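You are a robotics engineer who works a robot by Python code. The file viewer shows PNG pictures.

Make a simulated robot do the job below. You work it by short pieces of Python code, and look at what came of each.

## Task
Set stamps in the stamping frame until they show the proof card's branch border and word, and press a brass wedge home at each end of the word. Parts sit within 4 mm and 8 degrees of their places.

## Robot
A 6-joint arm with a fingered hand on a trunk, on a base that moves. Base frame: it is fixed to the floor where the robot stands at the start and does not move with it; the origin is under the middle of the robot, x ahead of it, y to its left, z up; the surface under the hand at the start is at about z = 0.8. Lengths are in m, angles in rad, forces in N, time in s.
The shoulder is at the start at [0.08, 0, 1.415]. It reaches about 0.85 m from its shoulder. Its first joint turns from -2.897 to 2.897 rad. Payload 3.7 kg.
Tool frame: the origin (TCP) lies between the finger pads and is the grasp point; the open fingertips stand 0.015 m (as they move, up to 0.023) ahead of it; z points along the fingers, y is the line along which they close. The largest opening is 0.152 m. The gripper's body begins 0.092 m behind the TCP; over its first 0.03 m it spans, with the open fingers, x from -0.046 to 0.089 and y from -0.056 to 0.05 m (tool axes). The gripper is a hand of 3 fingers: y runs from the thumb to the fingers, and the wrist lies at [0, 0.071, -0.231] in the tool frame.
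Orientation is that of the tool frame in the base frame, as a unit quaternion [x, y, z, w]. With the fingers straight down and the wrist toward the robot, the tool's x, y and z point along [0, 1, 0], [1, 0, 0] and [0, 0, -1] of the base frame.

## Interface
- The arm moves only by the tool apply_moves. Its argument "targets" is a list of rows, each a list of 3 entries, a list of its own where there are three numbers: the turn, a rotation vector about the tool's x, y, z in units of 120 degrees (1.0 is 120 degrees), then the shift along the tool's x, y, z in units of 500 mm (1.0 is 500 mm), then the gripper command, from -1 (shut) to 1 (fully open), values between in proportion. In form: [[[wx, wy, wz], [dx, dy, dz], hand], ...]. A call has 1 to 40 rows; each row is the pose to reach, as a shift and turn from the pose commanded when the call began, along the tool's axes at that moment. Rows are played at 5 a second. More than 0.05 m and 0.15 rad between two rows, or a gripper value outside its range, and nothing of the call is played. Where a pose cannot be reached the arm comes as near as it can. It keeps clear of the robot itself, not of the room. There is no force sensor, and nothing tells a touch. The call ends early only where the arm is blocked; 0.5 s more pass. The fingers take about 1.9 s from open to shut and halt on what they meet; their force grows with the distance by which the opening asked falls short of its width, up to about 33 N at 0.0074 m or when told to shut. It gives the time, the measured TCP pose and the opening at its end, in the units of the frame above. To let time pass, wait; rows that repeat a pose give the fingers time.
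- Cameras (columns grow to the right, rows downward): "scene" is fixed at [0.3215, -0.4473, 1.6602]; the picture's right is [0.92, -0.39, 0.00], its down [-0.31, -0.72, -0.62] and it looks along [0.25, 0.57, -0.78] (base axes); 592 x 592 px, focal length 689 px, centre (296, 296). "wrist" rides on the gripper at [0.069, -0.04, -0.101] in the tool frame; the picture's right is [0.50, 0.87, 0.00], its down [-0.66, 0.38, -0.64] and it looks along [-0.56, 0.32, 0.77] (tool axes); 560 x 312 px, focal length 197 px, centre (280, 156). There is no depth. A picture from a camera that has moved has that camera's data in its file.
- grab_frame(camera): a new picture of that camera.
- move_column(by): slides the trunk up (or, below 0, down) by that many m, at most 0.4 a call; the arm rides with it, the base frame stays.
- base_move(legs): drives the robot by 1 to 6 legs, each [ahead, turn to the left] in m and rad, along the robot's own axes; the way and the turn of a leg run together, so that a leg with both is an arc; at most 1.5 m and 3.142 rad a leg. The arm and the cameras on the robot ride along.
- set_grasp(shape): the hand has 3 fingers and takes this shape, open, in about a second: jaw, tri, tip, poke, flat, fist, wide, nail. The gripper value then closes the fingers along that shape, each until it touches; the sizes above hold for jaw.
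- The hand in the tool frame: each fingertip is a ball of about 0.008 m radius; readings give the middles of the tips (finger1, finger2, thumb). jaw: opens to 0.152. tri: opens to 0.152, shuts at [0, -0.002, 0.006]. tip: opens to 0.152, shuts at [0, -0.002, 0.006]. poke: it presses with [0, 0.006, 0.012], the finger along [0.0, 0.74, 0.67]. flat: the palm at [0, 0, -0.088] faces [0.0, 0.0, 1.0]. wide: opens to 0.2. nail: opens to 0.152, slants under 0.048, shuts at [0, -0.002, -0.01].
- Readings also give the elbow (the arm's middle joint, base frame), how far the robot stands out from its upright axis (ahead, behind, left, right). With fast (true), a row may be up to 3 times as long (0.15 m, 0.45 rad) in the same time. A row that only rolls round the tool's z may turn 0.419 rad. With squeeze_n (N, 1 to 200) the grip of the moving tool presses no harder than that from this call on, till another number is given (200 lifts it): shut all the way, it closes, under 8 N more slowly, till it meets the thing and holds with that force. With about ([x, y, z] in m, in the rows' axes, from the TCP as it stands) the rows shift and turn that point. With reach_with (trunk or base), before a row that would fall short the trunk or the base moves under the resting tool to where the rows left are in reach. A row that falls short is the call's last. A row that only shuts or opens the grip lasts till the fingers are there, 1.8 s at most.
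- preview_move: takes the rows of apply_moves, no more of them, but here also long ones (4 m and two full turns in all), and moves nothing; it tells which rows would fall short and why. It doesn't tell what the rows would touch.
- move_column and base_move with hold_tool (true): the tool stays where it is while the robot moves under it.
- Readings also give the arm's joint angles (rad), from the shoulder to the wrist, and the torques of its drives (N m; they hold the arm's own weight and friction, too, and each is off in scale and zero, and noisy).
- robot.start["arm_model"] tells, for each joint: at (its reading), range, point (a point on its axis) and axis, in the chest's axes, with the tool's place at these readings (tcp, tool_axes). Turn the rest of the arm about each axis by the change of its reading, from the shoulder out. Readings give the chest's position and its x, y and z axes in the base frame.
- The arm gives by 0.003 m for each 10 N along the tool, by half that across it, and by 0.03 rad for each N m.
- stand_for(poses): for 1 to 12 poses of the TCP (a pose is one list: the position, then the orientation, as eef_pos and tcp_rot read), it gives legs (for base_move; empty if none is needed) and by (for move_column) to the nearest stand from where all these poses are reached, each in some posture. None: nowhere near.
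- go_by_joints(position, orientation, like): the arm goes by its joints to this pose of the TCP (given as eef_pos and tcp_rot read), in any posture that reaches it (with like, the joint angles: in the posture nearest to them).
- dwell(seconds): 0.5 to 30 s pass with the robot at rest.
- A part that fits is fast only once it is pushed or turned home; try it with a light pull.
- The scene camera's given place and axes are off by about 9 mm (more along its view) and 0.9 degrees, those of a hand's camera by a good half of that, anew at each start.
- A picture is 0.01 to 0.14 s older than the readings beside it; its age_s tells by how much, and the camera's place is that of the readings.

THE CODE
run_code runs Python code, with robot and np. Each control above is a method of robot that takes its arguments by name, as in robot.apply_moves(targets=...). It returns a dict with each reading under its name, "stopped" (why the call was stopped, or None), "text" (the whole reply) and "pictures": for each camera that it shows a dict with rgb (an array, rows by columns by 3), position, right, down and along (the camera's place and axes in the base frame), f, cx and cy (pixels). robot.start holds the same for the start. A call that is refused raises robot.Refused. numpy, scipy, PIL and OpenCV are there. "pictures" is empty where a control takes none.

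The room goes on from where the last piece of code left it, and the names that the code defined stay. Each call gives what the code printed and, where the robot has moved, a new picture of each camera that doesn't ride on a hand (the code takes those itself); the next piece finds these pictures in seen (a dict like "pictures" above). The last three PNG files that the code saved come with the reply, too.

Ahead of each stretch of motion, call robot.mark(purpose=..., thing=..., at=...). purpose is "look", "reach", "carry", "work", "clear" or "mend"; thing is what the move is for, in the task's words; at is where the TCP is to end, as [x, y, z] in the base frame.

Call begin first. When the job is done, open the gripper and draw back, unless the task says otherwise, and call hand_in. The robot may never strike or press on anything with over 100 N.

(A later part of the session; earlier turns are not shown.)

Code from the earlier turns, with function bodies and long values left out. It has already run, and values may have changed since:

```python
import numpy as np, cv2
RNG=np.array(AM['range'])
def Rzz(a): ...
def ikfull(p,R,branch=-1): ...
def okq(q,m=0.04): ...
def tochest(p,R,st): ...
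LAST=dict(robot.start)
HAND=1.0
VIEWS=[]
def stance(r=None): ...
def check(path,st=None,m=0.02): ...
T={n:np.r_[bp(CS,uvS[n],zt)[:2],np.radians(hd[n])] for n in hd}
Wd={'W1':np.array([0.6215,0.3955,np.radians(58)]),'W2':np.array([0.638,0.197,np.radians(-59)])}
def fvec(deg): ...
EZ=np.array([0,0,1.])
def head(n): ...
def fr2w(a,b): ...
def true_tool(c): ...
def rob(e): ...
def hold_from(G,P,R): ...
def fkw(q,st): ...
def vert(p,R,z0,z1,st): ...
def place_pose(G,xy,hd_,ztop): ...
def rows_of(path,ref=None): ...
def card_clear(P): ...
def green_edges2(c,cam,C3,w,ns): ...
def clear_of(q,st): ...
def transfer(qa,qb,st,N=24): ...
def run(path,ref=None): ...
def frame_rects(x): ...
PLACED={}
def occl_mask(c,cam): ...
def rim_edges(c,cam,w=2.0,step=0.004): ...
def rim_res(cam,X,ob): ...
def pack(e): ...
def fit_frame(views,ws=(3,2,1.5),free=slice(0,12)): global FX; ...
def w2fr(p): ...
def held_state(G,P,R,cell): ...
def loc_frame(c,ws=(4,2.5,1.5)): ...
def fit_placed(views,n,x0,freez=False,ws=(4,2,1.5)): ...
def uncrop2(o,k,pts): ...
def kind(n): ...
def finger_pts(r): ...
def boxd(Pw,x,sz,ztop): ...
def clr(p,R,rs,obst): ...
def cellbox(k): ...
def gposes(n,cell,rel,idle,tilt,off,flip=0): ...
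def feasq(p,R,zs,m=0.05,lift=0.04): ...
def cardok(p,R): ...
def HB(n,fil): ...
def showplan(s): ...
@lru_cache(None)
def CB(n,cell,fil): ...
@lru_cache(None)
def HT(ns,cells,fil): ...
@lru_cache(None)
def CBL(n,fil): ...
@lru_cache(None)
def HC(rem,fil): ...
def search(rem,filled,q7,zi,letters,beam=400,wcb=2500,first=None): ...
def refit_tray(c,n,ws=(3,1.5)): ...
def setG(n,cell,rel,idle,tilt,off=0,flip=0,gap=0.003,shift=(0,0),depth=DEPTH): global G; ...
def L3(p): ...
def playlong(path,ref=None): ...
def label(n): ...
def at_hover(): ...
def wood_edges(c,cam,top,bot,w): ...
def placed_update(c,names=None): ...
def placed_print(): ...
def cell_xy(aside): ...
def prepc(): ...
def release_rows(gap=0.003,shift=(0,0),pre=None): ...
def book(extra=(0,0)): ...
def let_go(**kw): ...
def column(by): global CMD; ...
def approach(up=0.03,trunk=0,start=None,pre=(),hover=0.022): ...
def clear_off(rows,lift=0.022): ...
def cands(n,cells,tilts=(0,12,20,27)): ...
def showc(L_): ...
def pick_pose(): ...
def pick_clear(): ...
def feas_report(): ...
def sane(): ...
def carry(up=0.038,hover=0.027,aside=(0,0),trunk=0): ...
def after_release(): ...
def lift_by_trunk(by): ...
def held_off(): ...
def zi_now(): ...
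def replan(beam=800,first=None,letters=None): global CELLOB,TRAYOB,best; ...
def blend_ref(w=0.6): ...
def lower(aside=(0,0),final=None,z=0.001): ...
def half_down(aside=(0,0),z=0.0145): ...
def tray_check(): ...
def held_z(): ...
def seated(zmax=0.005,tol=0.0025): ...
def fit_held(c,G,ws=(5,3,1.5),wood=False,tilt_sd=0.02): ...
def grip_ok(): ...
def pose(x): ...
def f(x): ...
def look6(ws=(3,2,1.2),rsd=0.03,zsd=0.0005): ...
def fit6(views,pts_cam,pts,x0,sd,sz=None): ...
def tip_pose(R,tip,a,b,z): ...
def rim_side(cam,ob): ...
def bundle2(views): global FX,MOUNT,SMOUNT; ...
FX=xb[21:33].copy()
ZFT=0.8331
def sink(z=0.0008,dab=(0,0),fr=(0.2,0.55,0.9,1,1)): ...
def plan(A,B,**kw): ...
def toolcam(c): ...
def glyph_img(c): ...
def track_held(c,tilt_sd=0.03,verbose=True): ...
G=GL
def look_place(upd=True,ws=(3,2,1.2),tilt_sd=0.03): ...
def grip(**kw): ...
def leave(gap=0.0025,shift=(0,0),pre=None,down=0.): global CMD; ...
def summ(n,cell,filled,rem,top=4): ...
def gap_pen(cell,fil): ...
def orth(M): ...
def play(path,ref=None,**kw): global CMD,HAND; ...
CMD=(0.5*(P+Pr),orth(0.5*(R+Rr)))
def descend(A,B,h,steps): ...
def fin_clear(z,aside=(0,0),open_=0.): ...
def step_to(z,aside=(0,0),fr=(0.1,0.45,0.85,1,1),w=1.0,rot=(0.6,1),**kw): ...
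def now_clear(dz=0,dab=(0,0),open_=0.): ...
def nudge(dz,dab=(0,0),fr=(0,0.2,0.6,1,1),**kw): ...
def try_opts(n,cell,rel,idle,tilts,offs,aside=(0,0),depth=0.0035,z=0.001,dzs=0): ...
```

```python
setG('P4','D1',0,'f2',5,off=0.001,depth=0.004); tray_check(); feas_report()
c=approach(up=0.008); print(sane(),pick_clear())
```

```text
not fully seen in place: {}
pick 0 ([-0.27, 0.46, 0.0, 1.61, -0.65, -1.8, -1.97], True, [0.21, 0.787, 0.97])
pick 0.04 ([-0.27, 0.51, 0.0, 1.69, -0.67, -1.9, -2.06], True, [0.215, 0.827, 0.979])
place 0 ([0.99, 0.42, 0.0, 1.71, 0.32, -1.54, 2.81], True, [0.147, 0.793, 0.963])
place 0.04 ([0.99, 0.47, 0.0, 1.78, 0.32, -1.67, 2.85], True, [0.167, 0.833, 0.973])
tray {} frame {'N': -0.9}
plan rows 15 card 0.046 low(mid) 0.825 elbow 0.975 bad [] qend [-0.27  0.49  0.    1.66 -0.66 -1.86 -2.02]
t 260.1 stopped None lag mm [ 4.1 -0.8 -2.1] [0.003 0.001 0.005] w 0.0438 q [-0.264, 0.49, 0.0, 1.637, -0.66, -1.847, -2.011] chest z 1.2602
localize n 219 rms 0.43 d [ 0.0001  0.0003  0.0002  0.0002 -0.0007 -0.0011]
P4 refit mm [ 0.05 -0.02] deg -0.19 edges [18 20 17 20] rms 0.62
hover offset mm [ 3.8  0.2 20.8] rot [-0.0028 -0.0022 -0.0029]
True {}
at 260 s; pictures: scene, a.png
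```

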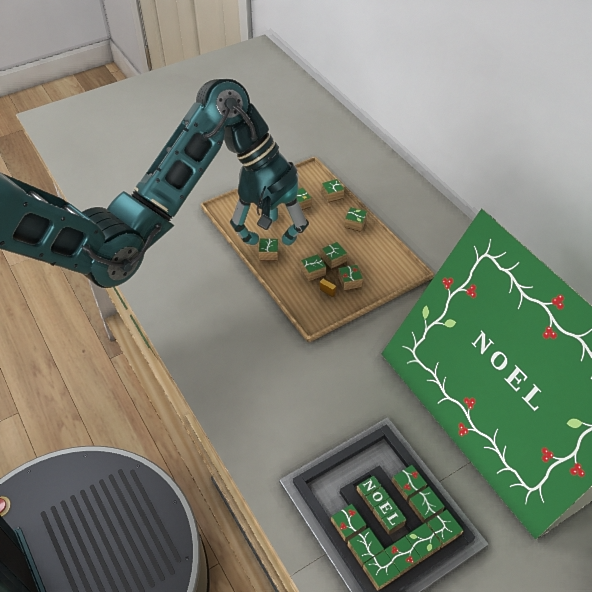

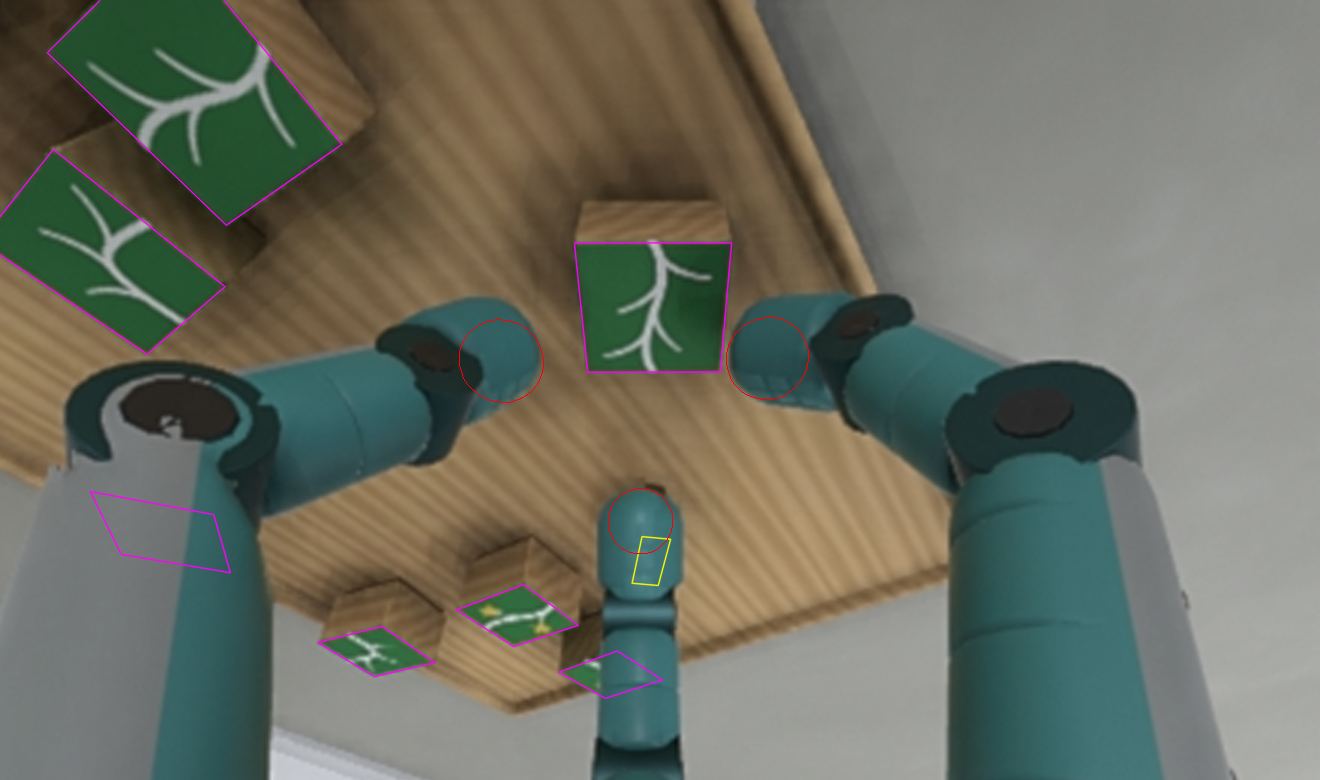

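```python
c=grip(squeeze_n=12)
ok=grip_ok(); print(ok)
if ok: c=carry(hover=0.026,aside=(0,0.006))
```

```text
t 262.8 stopped None lag mm [2.1 0.3 0.1] [ 0.005 -0.001  0.001] w 0.0347 q [-0.265, 0.457, 0.0, 1.616, -0.649, -1.803, -1.972] chest z 1.2602
localize n 173 rms 0.40 d [ 0.0003 -0.0002 -0.0005 -0.0006 -0.0008 -0.0006]
grip err mm [-0.3 -0.4  0.9] [-0.0021 -0.0024 -0.0003] tips [[0.0217, 0.0133, 0.0044], [-0.0107, 0.0057, 0.0007], [0.0004, -0.0237, 0.0055]]
held: edges [24 21 22 19] 0 shift mm [ 1.4   0.43 -0.06] turn deg [-0.15  0.21  0.63] rms 0.71
True
plan rows 48 card 0.042 low(mid) 0.826 elbow 0.953 bad [] qend [ 0.99  0.45  0.    1.77  0.31 -1.62  2.85]
plan rows 37 card 0.043 low(mid) 0.826 elbow 0.953 bad [] qend [ 0.99  0.45  0.    1.77  0.31 -1.62  2.85]
t 270.9 stopped None lag mm [ 1.7 -0.4 -1.5] [0.002 0.001 0.001] w 0.0345 q [0.984, 0.443, 0.0, 1.765, 0.312, -1.616, 2.852] chest z 1.2602
frame loc n 47 238 rms 0.30 d [ 0.0005  0.0001  0.0001 -0.001   0.002   0.0019]
held: edges [23 21 24 22] 45 shift mm [-1.39  0.59 -0.43] turn deg [0.1  3.17 0.93] rms 0.73
  (outline) stamp vs cell: top mm [0.18 4.97] foot mm [0.09 3.77] ztop 0.8579 turn 0.94 lean 3.29
pattern: shift mm [-1.64  0.55 -0.32] turn deg [0.33 4.23 0.82] rms 0.11
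stamp vs cell: top mm [0.23 4.77] foot mm [0.06 3.18] ztop 0.8580 turn 0.84 lean 4.36
placed: N(-0.2,1.9,0.3) O(0.1,1.5,0.1) C2(0.0,0.4,0.1) E(0.3,1.6,-0.1) C4(0.2,0.4,-0.1) B3(-0.5,0.5,0.2) F2(-0.9,0.3,0.1) L(0.3,2.0,0.0) B1(0.5,6.3,-0.1) B4(-0.3,4.1,-0.1) P2(0.3,0.5,0.1) P1(0.4,3.7,0.3)
at 271 s; pictures: scene, b.png, a.png
```

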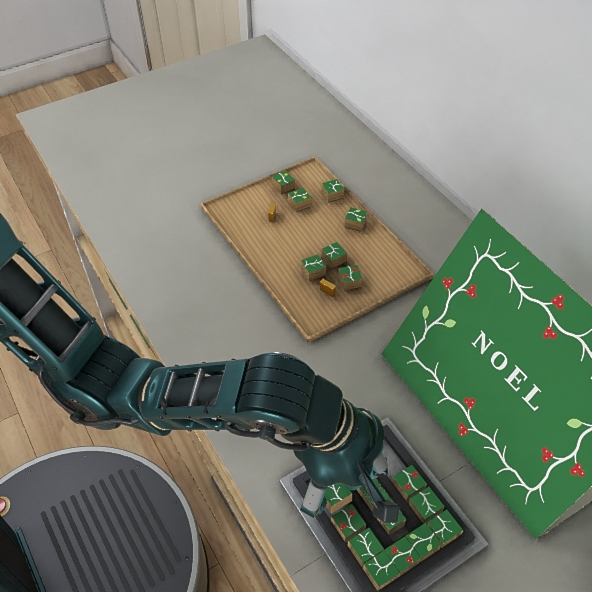

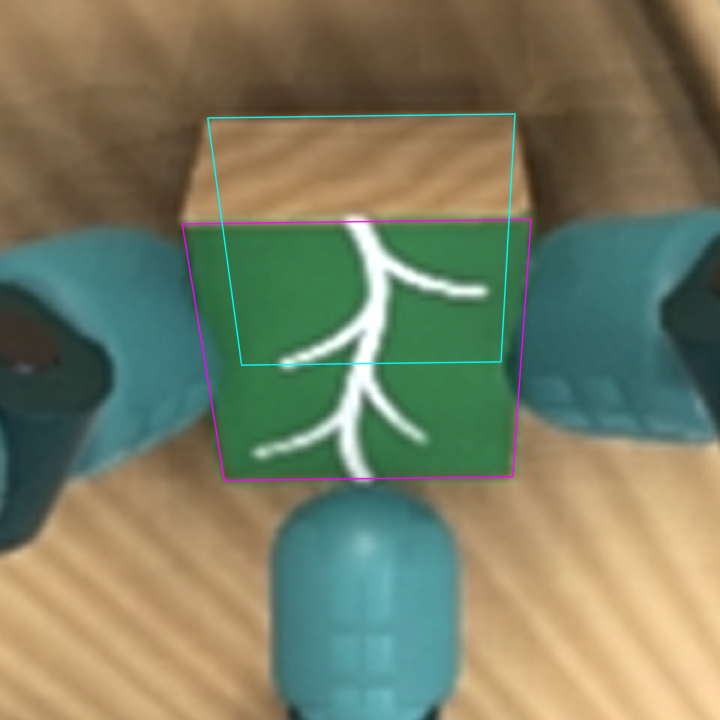

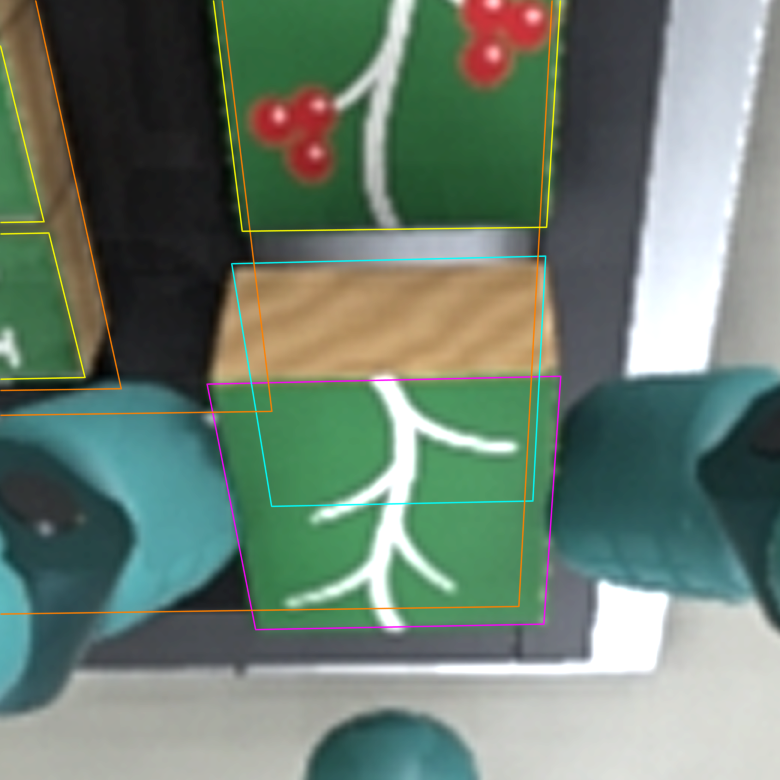

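```python
c=step_to(0.0105,aside=(0,0.007),fr=(0.0,0.1,0.45,0.85,1,1),w=0.6,tilt_sd=0.1); print(now_clear(-0.008),now_clear(-0.008,(0,-0.007),0.0015))
```

```text
t 272.2 stopped None lag mm [0.3 0.1 0.8] [ 0.001 -0.     0.001] w 0.0345 q [1.009, 0.456, 0.0, 1.693, 0.358, -1.607, 2.869] chest z 1.2602
frame loc n 39 234 rms 0.29 d [ 0.0008  0.0008 -0.0004 -0.      0.0007  0.0005]
held: edges [23 21 24 22] 17 shift mm [-1.5   0.61 -0.29] turn deg [0.06 3.5  0.95] rms 0.63
  (outline) stamp vs cell: top mm [-0.69  6.73] foot mm [-0.54  6.99] ztop 0.8449 turn 0.04 lean 0.80
pattern: shift mm [-1.73  0.55 -0.22] turn deg [0.27 4.7  0.83] rms 0.09
stamp vs cell: top mm [-0.62  6.56] foot mm [-0.56  6.37] ztop 0.8450 turn -0.08 lean 0.53
{'N': 1.9} {'N': 0.3}
at 272 s; pictures: scene, a.png
```

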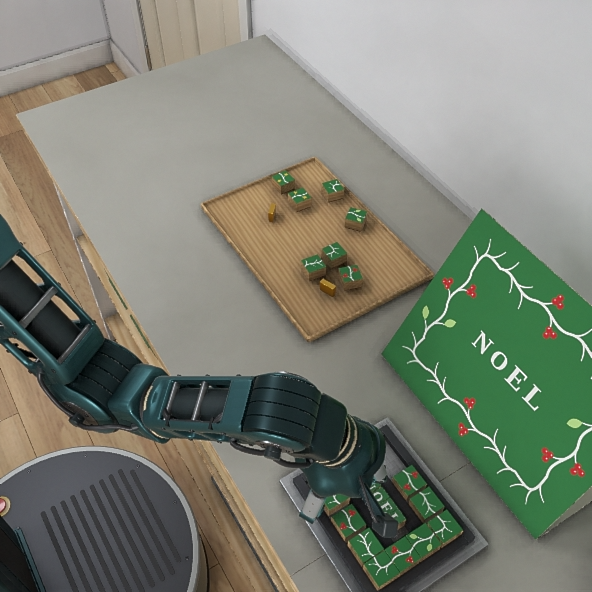

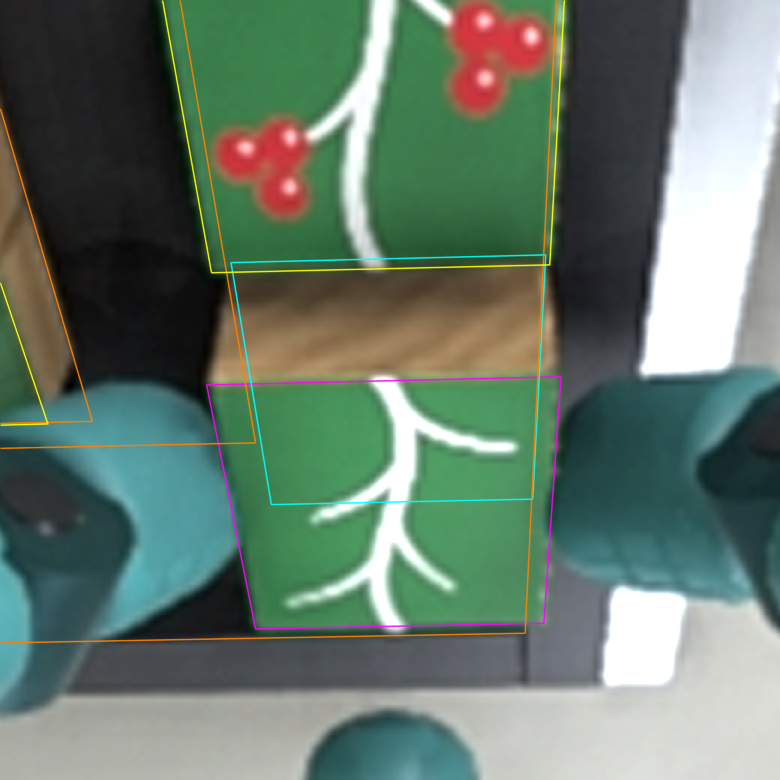

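```python
c=step_to(0.0025,aside=(0.0001,0.006),fr=(0.03,0.2,0.5,0.85,1,1),w=1.0,tilt_sd=0.1); print(now_clear(),now_clear(0,(0,-0.007),0.0015),LAST['fingertips'],LAST['joint torques'])
```

```text
t 273.6 stopped None lag mm [-0.8  0.6  0.1] [-0.002 -0.001  0.004] w 0.0345 q [1.012, 0.452, 0.0, 1.66, 0.363, -1.583, 2.861] chest z 1.2602
frame loc n 47 253 rms 0.27 d [ 0.0002  0.0004 -0.0002  0.0018  0.0006 -0.0005]
held: edges [24 21 24 21] 6 shift mm [-1.42  0.42 -0.28] turn deg [-0.    3.53  1.03] rms 0.66
  (outline) stamp vs cell: top mm [-0.56  6.75] foot mm [-0.45  7.21] ztop 0.8356 turn 0.10 lean 1.30
pattern: shift mm [-1.61  0.33 -0.29] turn deg [0.06 5.06 0.88] rms 0.10
stamp vs cell: top mm [-0.46  6.64] foot mm [-0.38  6.55] ztop 0.8355 turn -0.06 lean 0.34
{'N': 1.2} {'N': -0.1} [[0.0249, 0.0146, 0.0056], [-0.0209, 0.0115, 0.0052], [0.0005, -0.0264, 0.0068]] [-0.45, 12.39, -0.93, 3.82, 0.19, 0.29, -0.18]
at 274 s; pictures: scene, a.png
```

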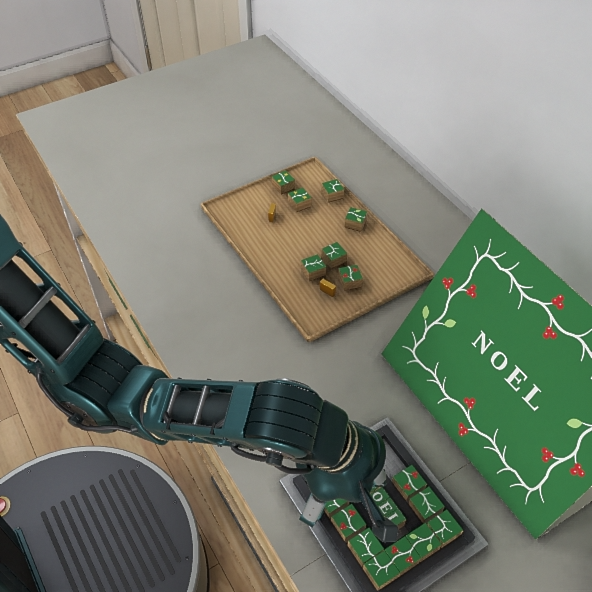

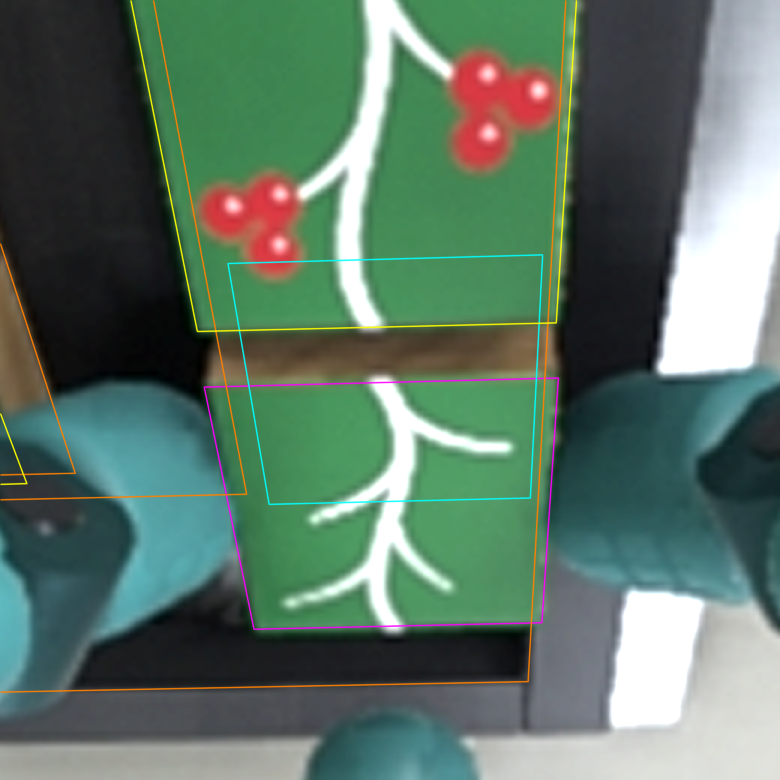

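```python
def slide(dab,dz=0,fr=(0.2,0.55,0.88,1,1),**kw):
    th=np.degrees(FX[2]); d=dab[0]*fvec(th)+dab[1]*fvec(th+90)+dz*EZ
    r=play([(CMD[0]+s*d,CMD[1],HAND) for s in fr]); print('torques',r['joint torques'],'tips',r['fingertips'])
    return look_place(upd=False,**kw)
PLACED['B4']=np.r_[fr2w(-0.0482,0.0002),PLACED['B4'][2]]
c=slide((0.0003,-0.0075),tilt_sd=0.1)
fit_placed([c],'B4',PLACED['B4']); fit_placed([c],'P2',PLACED['P2']); print(now_clear(),now_clear(open_=0.0016))
```

```text
t 274.7 stopped None lag mm [-1.  -0.2  1.8] [-0.001 -0.003  0.003] w 0.0343 q [1.021, 0.468, 0.0, 1.63, 0.368, -1.574, 2.848] chest z 1.2601
torques [-0.21, 11.98, -0.74, 4.49, 0.25, 0.39, -0.26] tips [[0.0249, 0.0146, 0.0056], [-0.0209, 0.0115, 0.0052], [0.0005, -0.0264, 0.0068]]
frame loc n 39 227 rms 0.29 d [ 0.0002 -0.0004  0.0004  0.0012  0.0004 -0.0001]
held: edges [24  2 24 21] 0 shift mm [-1.35  0.73 -0.23] turn deg [0.09 3.36 0.74] rms 0.75
  (outline) stamp vs cell: top mm [-0.75 -0.55] foot mm [-0.67 -0.02] ztop 0.8356 turn -0.16 lean 1.46
pattern: shift mm [-1.66  0.49 -0.19] turn deg [0.06 4.16 0.81] rms 0.10
stamp vs cell: top mm [-0.51 -0.82] foot mm [-0.43 -0.58] ztop 0.8356 turn -0.09 lean 0.69
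B4 at frame mm [-48.14   1.  ] turn 0.04 z 0.8331 edges [[1, 17, 18, 20]] rms 0.59
P2 at frame mm [-47.45 -31.99] turn 0.17 z 0.8331 edges [[18, 4, 0, 4]] rms 0.36
{'N': 1.1} {'N': -0.3}
at 275 s; pictures: scene, a.png
```

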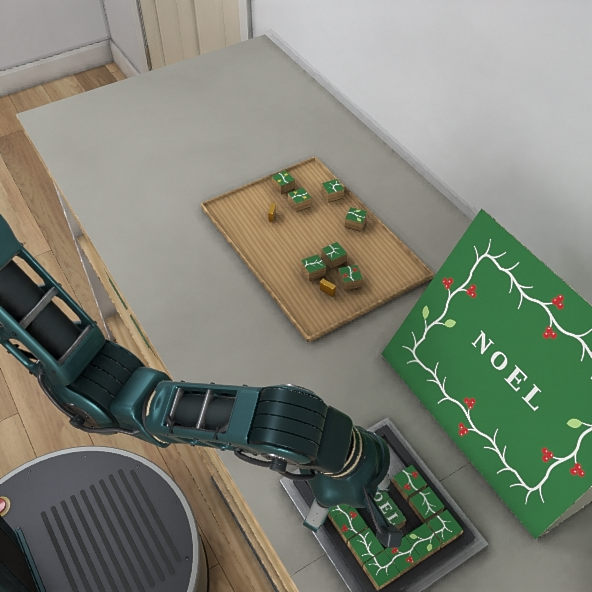

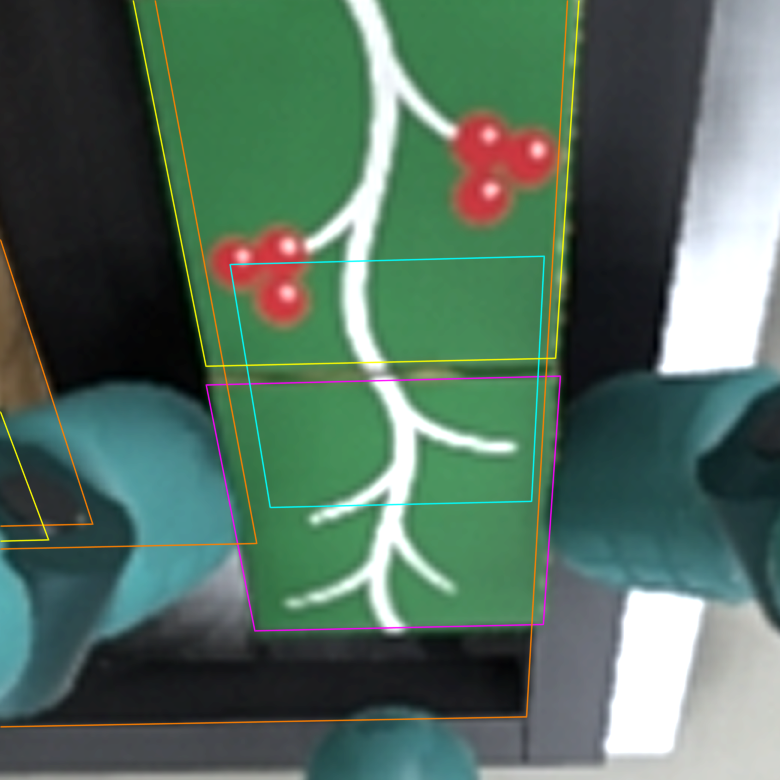

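```python
PLACED['B4']=np.r_[fr2w(-0.0482,0.0),PLACED['B4'][2]]
c=leave(gap=0.0018,shift=(-0.0003,0),pre=(0,-0.0008))
x6,_=fit6([VIEWS[-1]],None,None,np.r_[w2fr(PLACED['P4']),ZFT,0,0,0],np.array([.002,.002,.003,.1,.1,.05]))
for n in ('B4','P2'): PLACED[n]=fit_placed([c],n,PLACED[n],ws=(3,2,1.5))[:3]
```

```text
t 277.1 stopped None lag mm [-2.6  0.6 -0.8] [-0.002 -0.     0.002] w 0.0419 q [1.026, 0.49, 0.0, 1.669, 0.372, -1.632, 2.866] chest z 1.2601
frame loc n 46 256 rms 0.32 d [-0.0003  0.     -0.0009  0.0011 -0.0009 -0.0011]
P4 at frame mm [-48.26  31.81] turn 0.50 z 0.8331 edges [[18, 17, 0, 20]] rms 0.45
placed: N(0.4,1.9,0.4) O(0.1,1.5,0.2) C2(0.0,0.4,0.1) E(0.3,1.6,-0.1) C4(0.2,0.4,-0.1) B3(-0.5,0.5,0.2) F2(-0.9,0.3,0.1) L(0.2,2.0,0.0) B1(0.3,6.3,-0.0) B4(-0.3,0.1,0.0) P2(0.3,0.2,0.0) P1(0.4,3.7,0.4) P4(-0.4,-0.5,0.5)
pose mm [-48.25  32.09] z 0.8333 deg [-1.8  1.3  0.6] [[21, 24, 1, 24]] rms 0.39
[(-32.9, 47.8, 0.8324), (-64.0, 47.5, 0.8331), (-63.6, 16.4, 0.8341), (-32.5, 16.7, 0.8334)]
[(-33.3, 47.1, 0.8109), (-64.4, 46.8, 0.8116), (-64.1, 15.7, 0.8126), (-33.0, 16.0, 0.8119)]
B4 at frame mm [-48.19   0.14] turn 0.20 z 0.8331 edges [[1, 16, 2, 20]] rms 0.58
P2 at frame mm [-47.43 -32.21] turn 0.07 z 0.8331 edges [[4, 2, 0, 3]] rms 0.44
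at 277 s; pictures: scene, b.png
```

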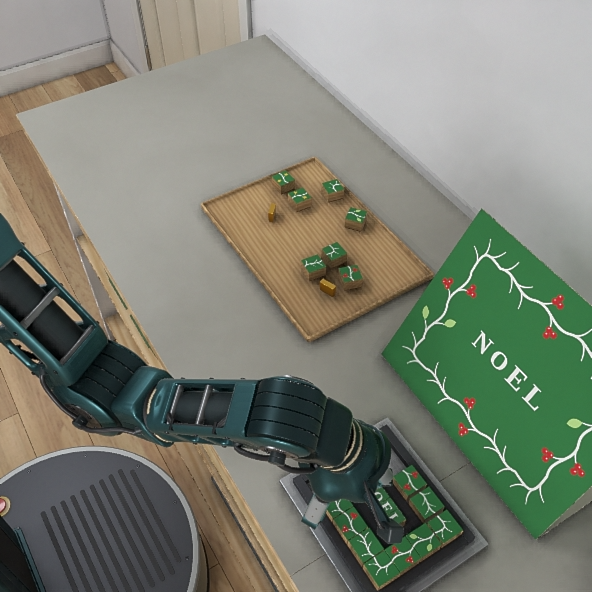

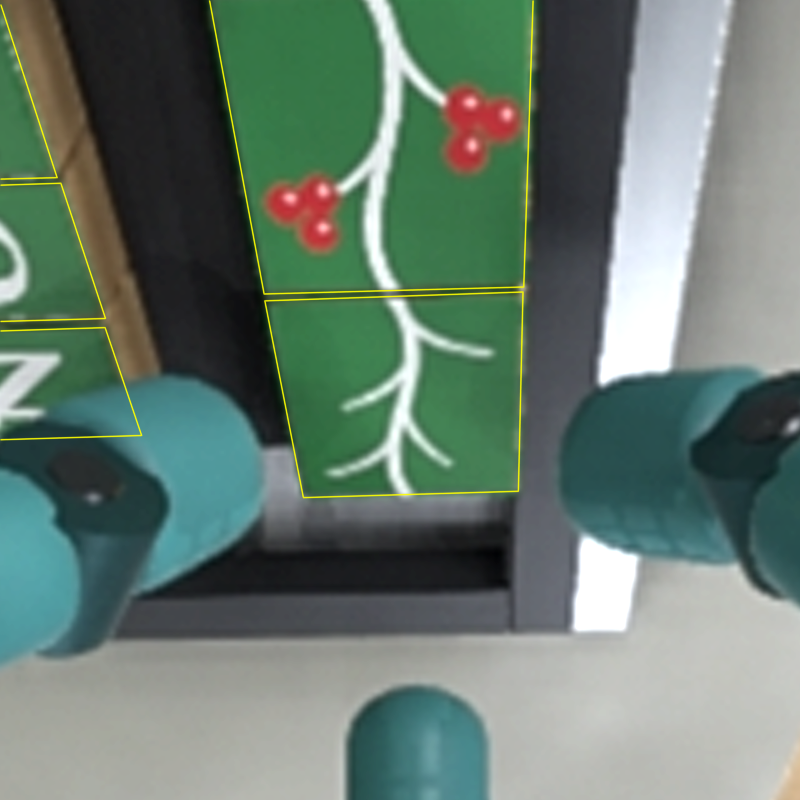

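```python
tray_check()
for tilt,off,lean in ((3,-0.004,0),(3,-0.005,0),(3,-0.003,0)):
    setG('P3','T1',180,'f2',tilt,off=off,depth=0.0038,gap=0.0028)
    d=fvec(head('P3')+90); d=d*np.sign(d[:2]@(T['P3'][:2]-Wd['W2'][:2]))
    for s in (0,0.001,0.0015):
        G['shift']=s*d; print(tilt,off,s,pick_clear())
setG('P3','T1',180,'f2',3,off=-0.0045,depth=0.0038,gap=0.0028); G['shift']=0.0012*d; feas_report()
```

```text
not fully seen in place: {}
3 -0.004 0 {'W2': 0.9}
3 -0.004 0.001 {'W2': 1.4}
3 -0.004 0.0015 {'W2': 1.7}
3 -0.005 0 {'W2': 1.7}
3 -0.005 0.001 {'W2': 2.3}
3 -0.005 0.0015 {'W2': 2.5}
3 -0.003 0 {'W2': 0.0}
3 -0.003 0.001 {'W2': 0.6}
3 -0.003 0.0015 {'W2': 0.8}
pick 0 ([0.17, 0.54, 0.0, 1.47, 0.61, -1.67, 2.23], True, [0.124, 0.787, 0.985])
pick 0.04 ([0.17, 0.58, 0.0, 1.55, 0.62, -1.78, 2.3], True, [0.128, 0.827, 0.994])
place 0 ([0.82, 0.59, 0.0, 1.41, 0.21, -1.35, 2.9], True, [0.064, 0.793, 0.995])
place 0.04 ([0.82, 0.63, 0.0, 1.49, 0.21, -1.47, 2.93], True, [0.084, 0.833, 1.004])
tray {'W2': 1.9} frame {'N': -3.2, 'O': -1.4, 'B1': 0.5}
at 277 s; pictures: none, as the robot has not moved
```

```python
setG('P3','T1',180,'f2',3,off=-0.0052,depth=0.004,gap=0.0028); G['shift']=0.001*d; print(pick_clear())
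c=approach(up=0.008); print(sane(),pick_clear())
```

```text
{'W2': 2.4}
plan rows 15 card 0.044 low(mid) 0.825 elbow 0.977 bad [] qend [ 0.17  0.56  0.    1.52  0.62 -1.73  2.27]
t 280.3 stopped None lag mm [ 1.2  2.7 -0.4] [ 0.    -0.002  0.003] w 0.0429 q [0.164, 0.56, 0.0, 1.51, 0.611, -1.723, 2.272] chest z 1.2602
localize n 136 rms 0.37 d [-0.     -0.0002  0.0003 -0.0007  0.0005  0.0005]
P3 refit mm [-0.09  0.04] deg -0.12 edges [20 18 20 17] rms 0.56
hover offset mm [ 1.   3.2 21.9] rot [-0.0007  0.0012 -0.0021]
True {'W2': 2.3}
at 280 s; pictures: scene, a.png
```

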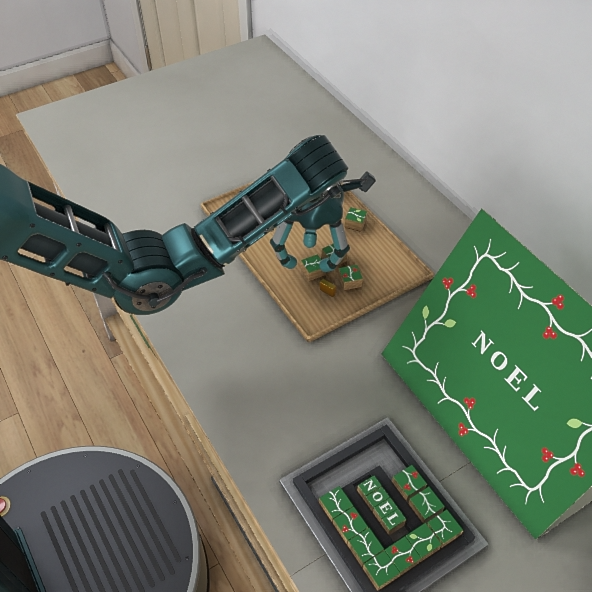

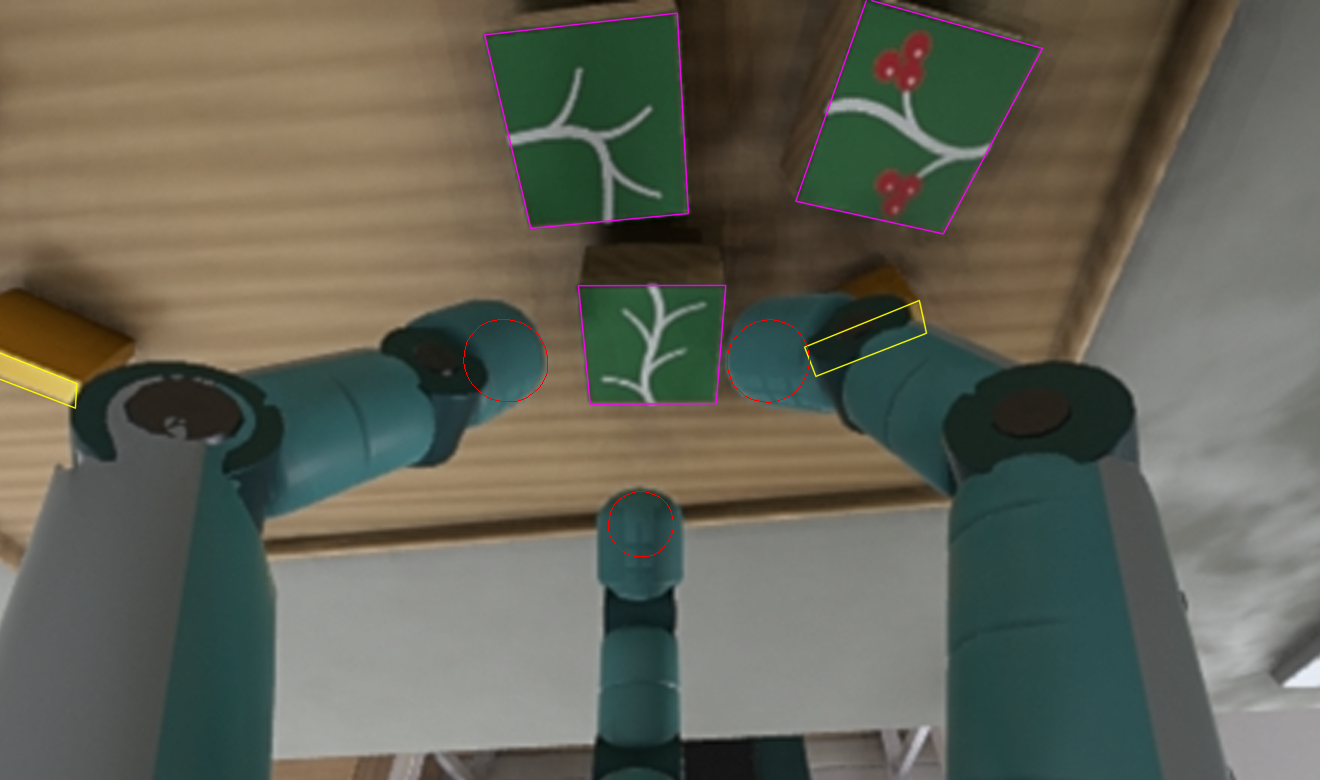

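```python
c=grip(squeeze_n=14)
ok=grip_ok(); print(ok)
if ok: c=carry(hover=0.027,aside=(0,0.010))
```

```text
t 282.5 stopped None lag mm [-0.9  0.3 -0.3] [ 0.    -0.     0.002] w 0.0344 q [0.173, 0.531, 0.0, 1.475, 0.611, -1.672, 2.229] chest z 1.2602
localize n 88 rms 0.41 d [ 0.     -0.0004 -0.0002  0.0007 -0.0001 -0.    ]
grip err mm [-1.3 -0.7 -0.7] [ 0.0002 -0.0013 -0.0007] tips [[0.0208, 0.0111, 0.0042], [-0.012, 0.0072, 0.002], [0.0004, -0.025, 0.0051]]
held: edges [24 21 24 21] 0 shift mm [-1.66 -0.46 -0.05] turn deg [-0.08  0.79 -0.36] rms 0.59
True
plan rows 16 card 0.044 low(mid) 0.828 elbow 0.982 bad [] qend [ 0.8   0.58  0.    1.51  0.19 -1.43  2.93]
t 286.3 stopped None lag mm [-0.5 -0.9 -0.3] [ 0.003  0.004 -0.003] w 0.0333 q [0.806, 0.581, 0.0, 1.504, 0.195, -1.428, 2.918] chest z 1.2602
frame loc n 32 219 rms 0.26 d [-0.0003 -0.0003 -0.0002 -0.0013  0.0007 -0.0003]
held: edges [24 21 24 21] 42 shift mm [ 1.3  -0.61 -0.2 ] turn deg [ 0.24 -5.4   1.21] rms 0.53
  (outline) stamp vs cell: top mm [-1.62  7.44] foot mm [-1.5   5.39] ztop 0.8592 turn 1.46 lean 5.60
pattern: shift mm [ 1.37 -0.54 -0.22] turn deg [ 0.02 -5.86  1.23] rms 0.16
stamp vs cell: top mm [-1.54  7.4 ] foot mm [-1.49  5.18] ztop 0.8591 turn 1.50 lean 6.06
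placed: N(0.4,1.9,0.5) O(-0.1,1.4,0.3) C2(0.0,0.4,0.1) E(0.2,1.6,-0.1) C4(0.2,0.4,-0.1) B3(-0.5,0.5,0.2) F2(-0.9,0.3,0.1) L(0.1,2.0,0.0) B1(0.4,6.4,-0.0) B4(-0.2,0.3,0.2) P2(0.5,0.2,0.1) P1(0.4,3.7,0.3) P4(-0.3,-0.4,0.4)
at 286 s; pictures: scene, b.png, a.png
```

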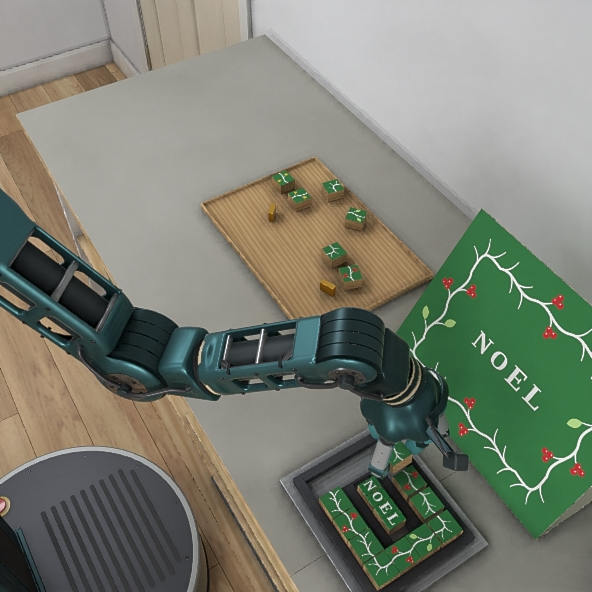

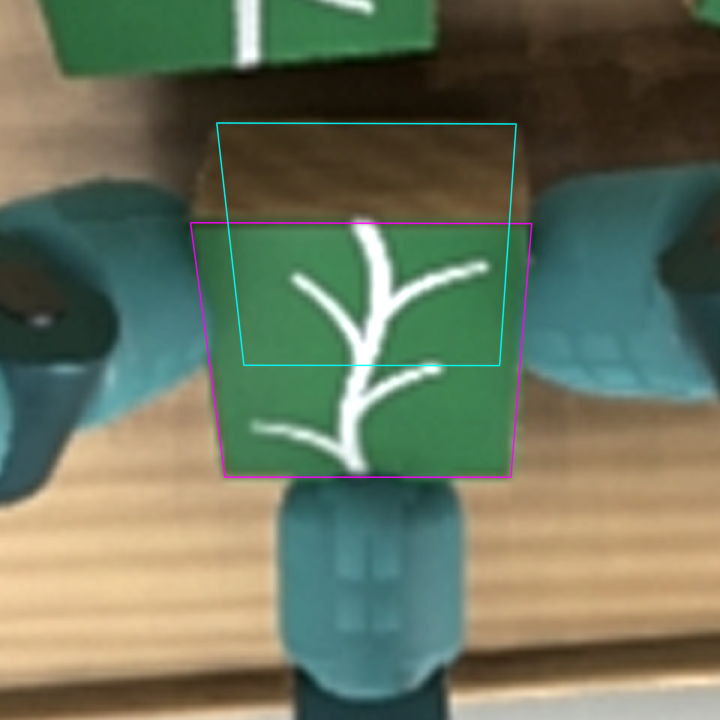

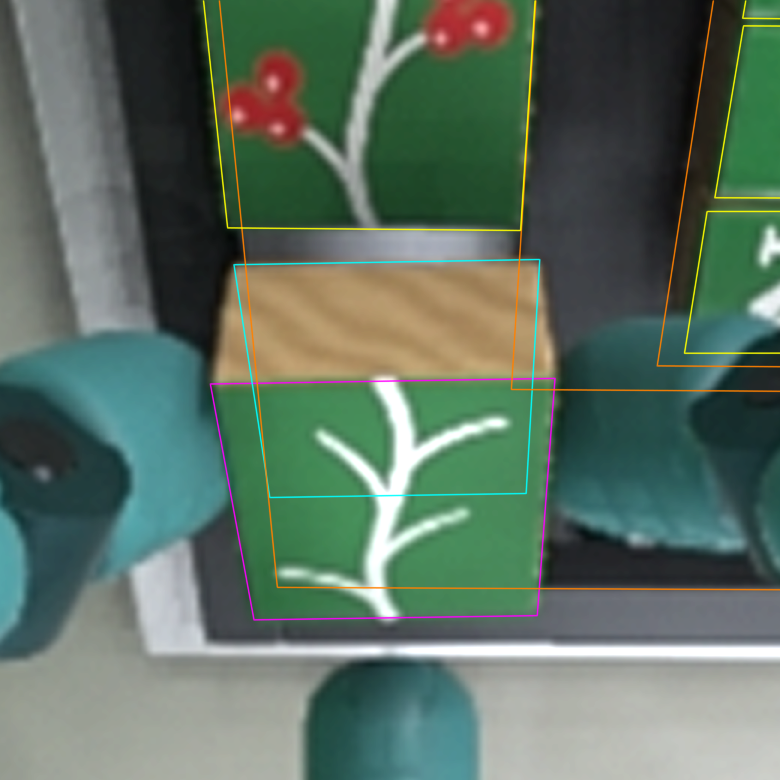

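```python
def shift_to(z,aside=(0,0),fr=(0.0,0.1,0.45,0.85,1,1),w=0.7,**kw):
    """as step_to, but the hand keeps its lean: only the turn about the upright is put right"""
    P,R=true_tool(VIEWS[-1]); xy,hd_=cell_xy(aside); p_,R_=G['H']; S=P+R@p_; Rw=R@R_
    dy=(np.radians(hd_)-np.arctan2(Rw[1,0]-Rw[0,1],Rw[0,0]+Rw[1,1])+np.pi)%(2*np.pi)-np.pi; R1=Rzz(dy)@R
    path=[(np.r_[xy,S[2]+s*(ZFT+z-S[2])]-R1@p_,R1,HAND) for s in fr]; assert not check(path)[0]
    r=play(path,ref=blend_ref(w)); print('torques',r['joint torques'],'tips',r['fingertips']); return look_place(upd=False,**kw)
print(RNG)
c=shift_to(0.0115,aside=(0,0.0105),tilt_sd=0.15); print(now_clear(-0.008),now_clear(-0.008,(0,-0.010)),now_clear(-0.007,(0,-0.010),0.0015))
```

```text
[[-2.86234  2.86234]
 [-1.15192  2.16421]
 [ 0.       0.     ]
 [ 0.03491  2.56563]
 [-2.86234  2.86234]
 [-2.00713  0.95993]
 [-3.00197  3.00197]]
t 287.5 stopped None lag mm [1.5 1.  0.3] [ 0.002  0.003 -0.001] w 0.0333 q [0.791, 0.562, 0.0, 1.484, 0.171, -1.381, 2.948] chest z 1.2602
torques [-0.86, 13.15, -0.76, 4.78, 0.14, 0.63, -0.18] tips [[0.0232, 0.0133, 0.0064], [-0.0209, 0.0116, 0.0063], [0.0001, -0.0261, 0.0055]]
frame loc n 43 230 rms 0.31 d [ 0.     -0.0007 -0.0005 -0.0017  0.0014  0.0006]
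held: edges [24 22 24 21] 37 shift mm [ 1.28 -0.7  -0.22] turn deg [ 0.23 -2.12  1.48] rms 0.54
  (outline) stamp vs cell: top mm [ 1.3  11.74] foot mm [ 1.37 10.91] ztop 0.8453 turn 0.23 lean 2.28
pattern: shift mm [ 1.5  -0.6  -0.13] turn deg [ 0.34 -3.44  1.59] rms 0.14
stamp vs cell: top mm [ 1.37 11.62] foot mm [ 1.47 10.3 ] ztop 0.8453 turn 0.34 lean 3.61
{'N': 0.9} {'N': 0.8, 'B1': 1.6} {'N': 0.3, 'B1': 2.0}
at 288 s; pictures: scene, a.png
```

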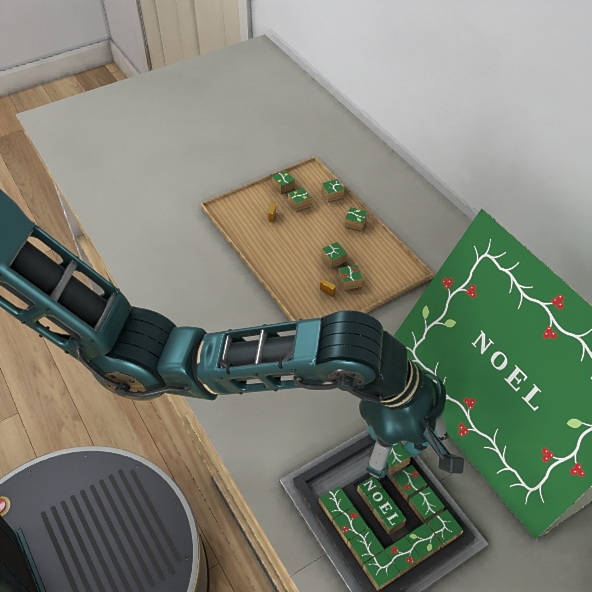

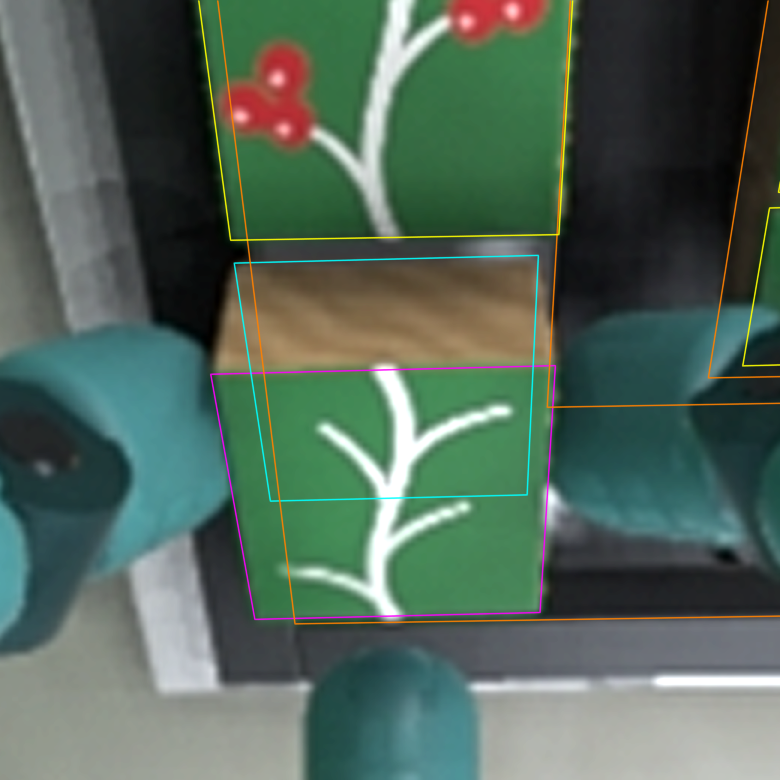

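```python
c=shift_to(0.0075,aside=(0.0002,0.0095),fr=(0,0.2,0.7,1,1),w=1.0,tilt_sd=0.15); print(now_clear(-0.003),now_clear(-0.003,(0,-0.010)),now_clear(-0.003,(0,-0.010),0.0015))
```

```text
t 288.7 stopped None lag mm [ 1.  -0.9 -0.1] [0.002 0.001 0.001] w 0.0333 q [0.798, 0.562, 0.0, 1.463, 0.169, -1.36, 2.946] chest z 1.2602
torques [-0.83, 13.08, -0.84, 4.61, 0.43, 0.82, -0.17] tips [[0.0234, 0.0144, 0.0073], [-0.0209, 0.0116, 0.0063], [0.0003, -0.025, 0.0059]]
frame loc n 49 252 rms 0.28 d [ 0.0002 -0.      0.0003  0.0009  0.0014  0.0008]
held: edges [24 21 24 21] 7 shift mm [ 0.31 -1.52  0.06] turn deg [0.44 0.32 1.92] rms 0.77
  (outline) stamp vs cell: top mm [-0.82  8.98] foot mm [-0.67  8.99] ztop 0.8407 turn 0.16 lean 0.42
pattern: shift mm [ 0.49 -1.67  0.16] turn deg [1.82 1.49 2.31] rms 0.16
stamp vs cell: top mm [-1.14  8.71] foot mm [-0.47  9.14] ztop 0.8409 turn 0.57 lean 2.16
{'N': -0.1} {'N': -0.2, 'O': 1.2, 'B1': 0.2} {'N': -1.5, 'O': 0.0, 'B1': 1.3}
at 289 s; pictures: scene, a.png
```

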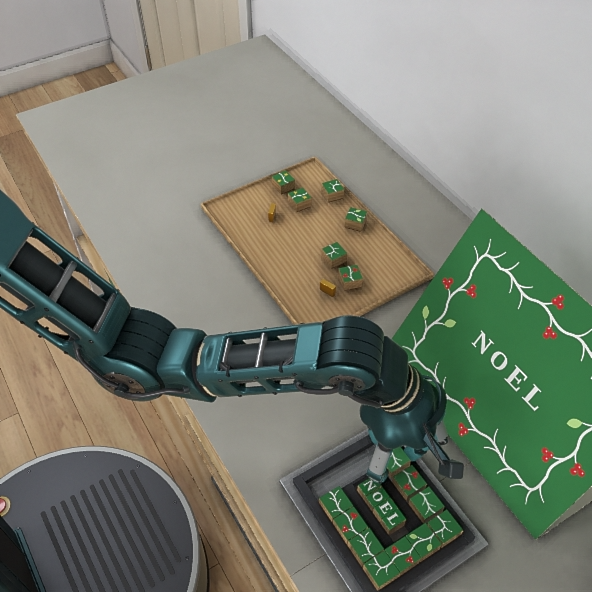

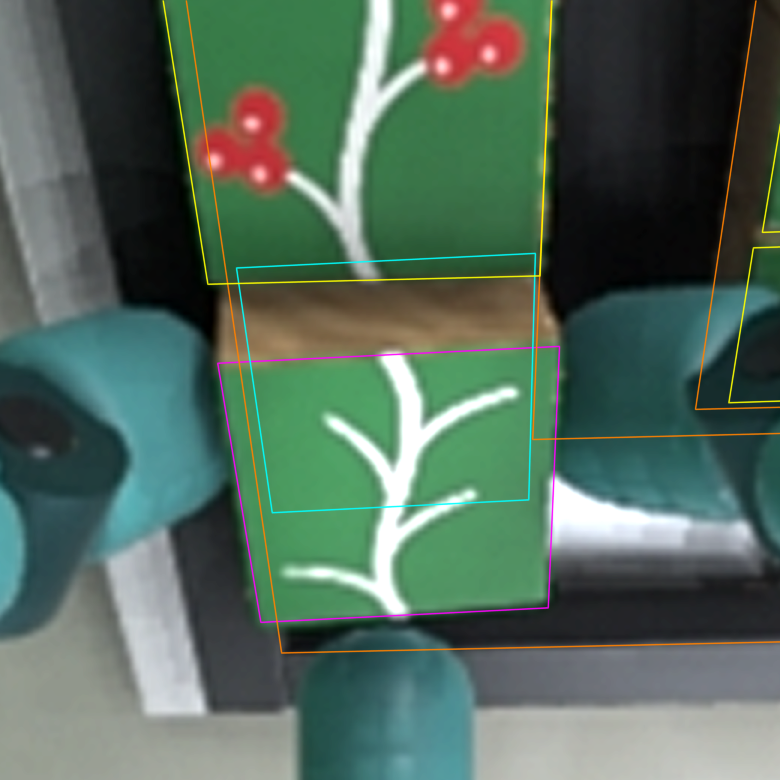

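```python
th=np.degrees(FX[2]); A_=fvec(th); B_=fvec(th+90)
p,R=CMD; steps=[(0.0005,0,-0.001),(0.0007,0,-0.0028),(0.0007,-0.002,-0.003),(0.0007,-0.005,-0.003),(0.0007,-0.008,-0.003),(0.0007,-0.0095,-0.003),(0.0007,-0.0095,-0.003)]
r=play([(p+a*A_+b*B_+z*EZ,R,HAND) for a,b,z in steps]); print(r['joint torques'],r['fingertips'])
PLACED['B1']=np.r_[fr2w(0.0483,0.0002),PLACED['B1'][2]]; PLACED['P1']=np.r_[fr2w(0.0483,-0.0313),PLACED['P1'][2]]
c=look_place(upd=False,tilt_sd=0.15)
for n in ('B1','P1'): PLACED[n]=fit_placed([c],n,PLACED[n])[:3]
print(now_clear(),now_clear(open_=0.0016))
```

```text
t 290.2 stopped None lag mm [0.7 0.1 0.3] [0.002 0.    0.   ] w 0.0333 q [0.81, 0.578, 0.0, 1.424, 0.18, -1.34, 2.93] chest z 1.2601
[-0.53, 13.27, -0.78, 4.72, 0.29, 0.71, -0.23] [[0.0234, 0.0144, 0.0073], [-0.0209, 0.0116, 0.0063], [0.0003, -0.025, 0.0059]]
frame loc n 56 219 rms 0.30 d [ 0.0001 -0.0002 -0.0004 -0.0002  0.0012  0.0009]
held: edges [24 21 15 21] 1 shift mm [-1.99 -1.24  0.04] turn deg [0.38 1.77 5.24] rms 0.81
  (outline) stamp vs cell: top mm [-0.52  2.56] foot mm [-0.4   3.12] ztop 0.8385 turn 3.48 lean 1.55
pattern: shift mm [-1.79 -1.94  0.39] turn deg [1.95 2.64 2.6 ] rms 0.18
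stamp vs cell: top mm [-1.11  2.32] foot mm [-0.4   3.19] ztop 0.8390 turn 0.88 lean 3.06
B1 at frame mm [48.06  0.63] turn 0.50 z 0.8331 edges [[16, 20, 0, 17]] rms 0.58
P1 at frame mm [ 48.16 -31.3 ] turn 0.44 z 0.8331 edges [[0, 7, 0, 8]] rms 0.42
{'N': 0.5, 'O': 2.6} {'N': -0.8, 'O': 1.3}
at 290 s; pictures: scene, a.png
```

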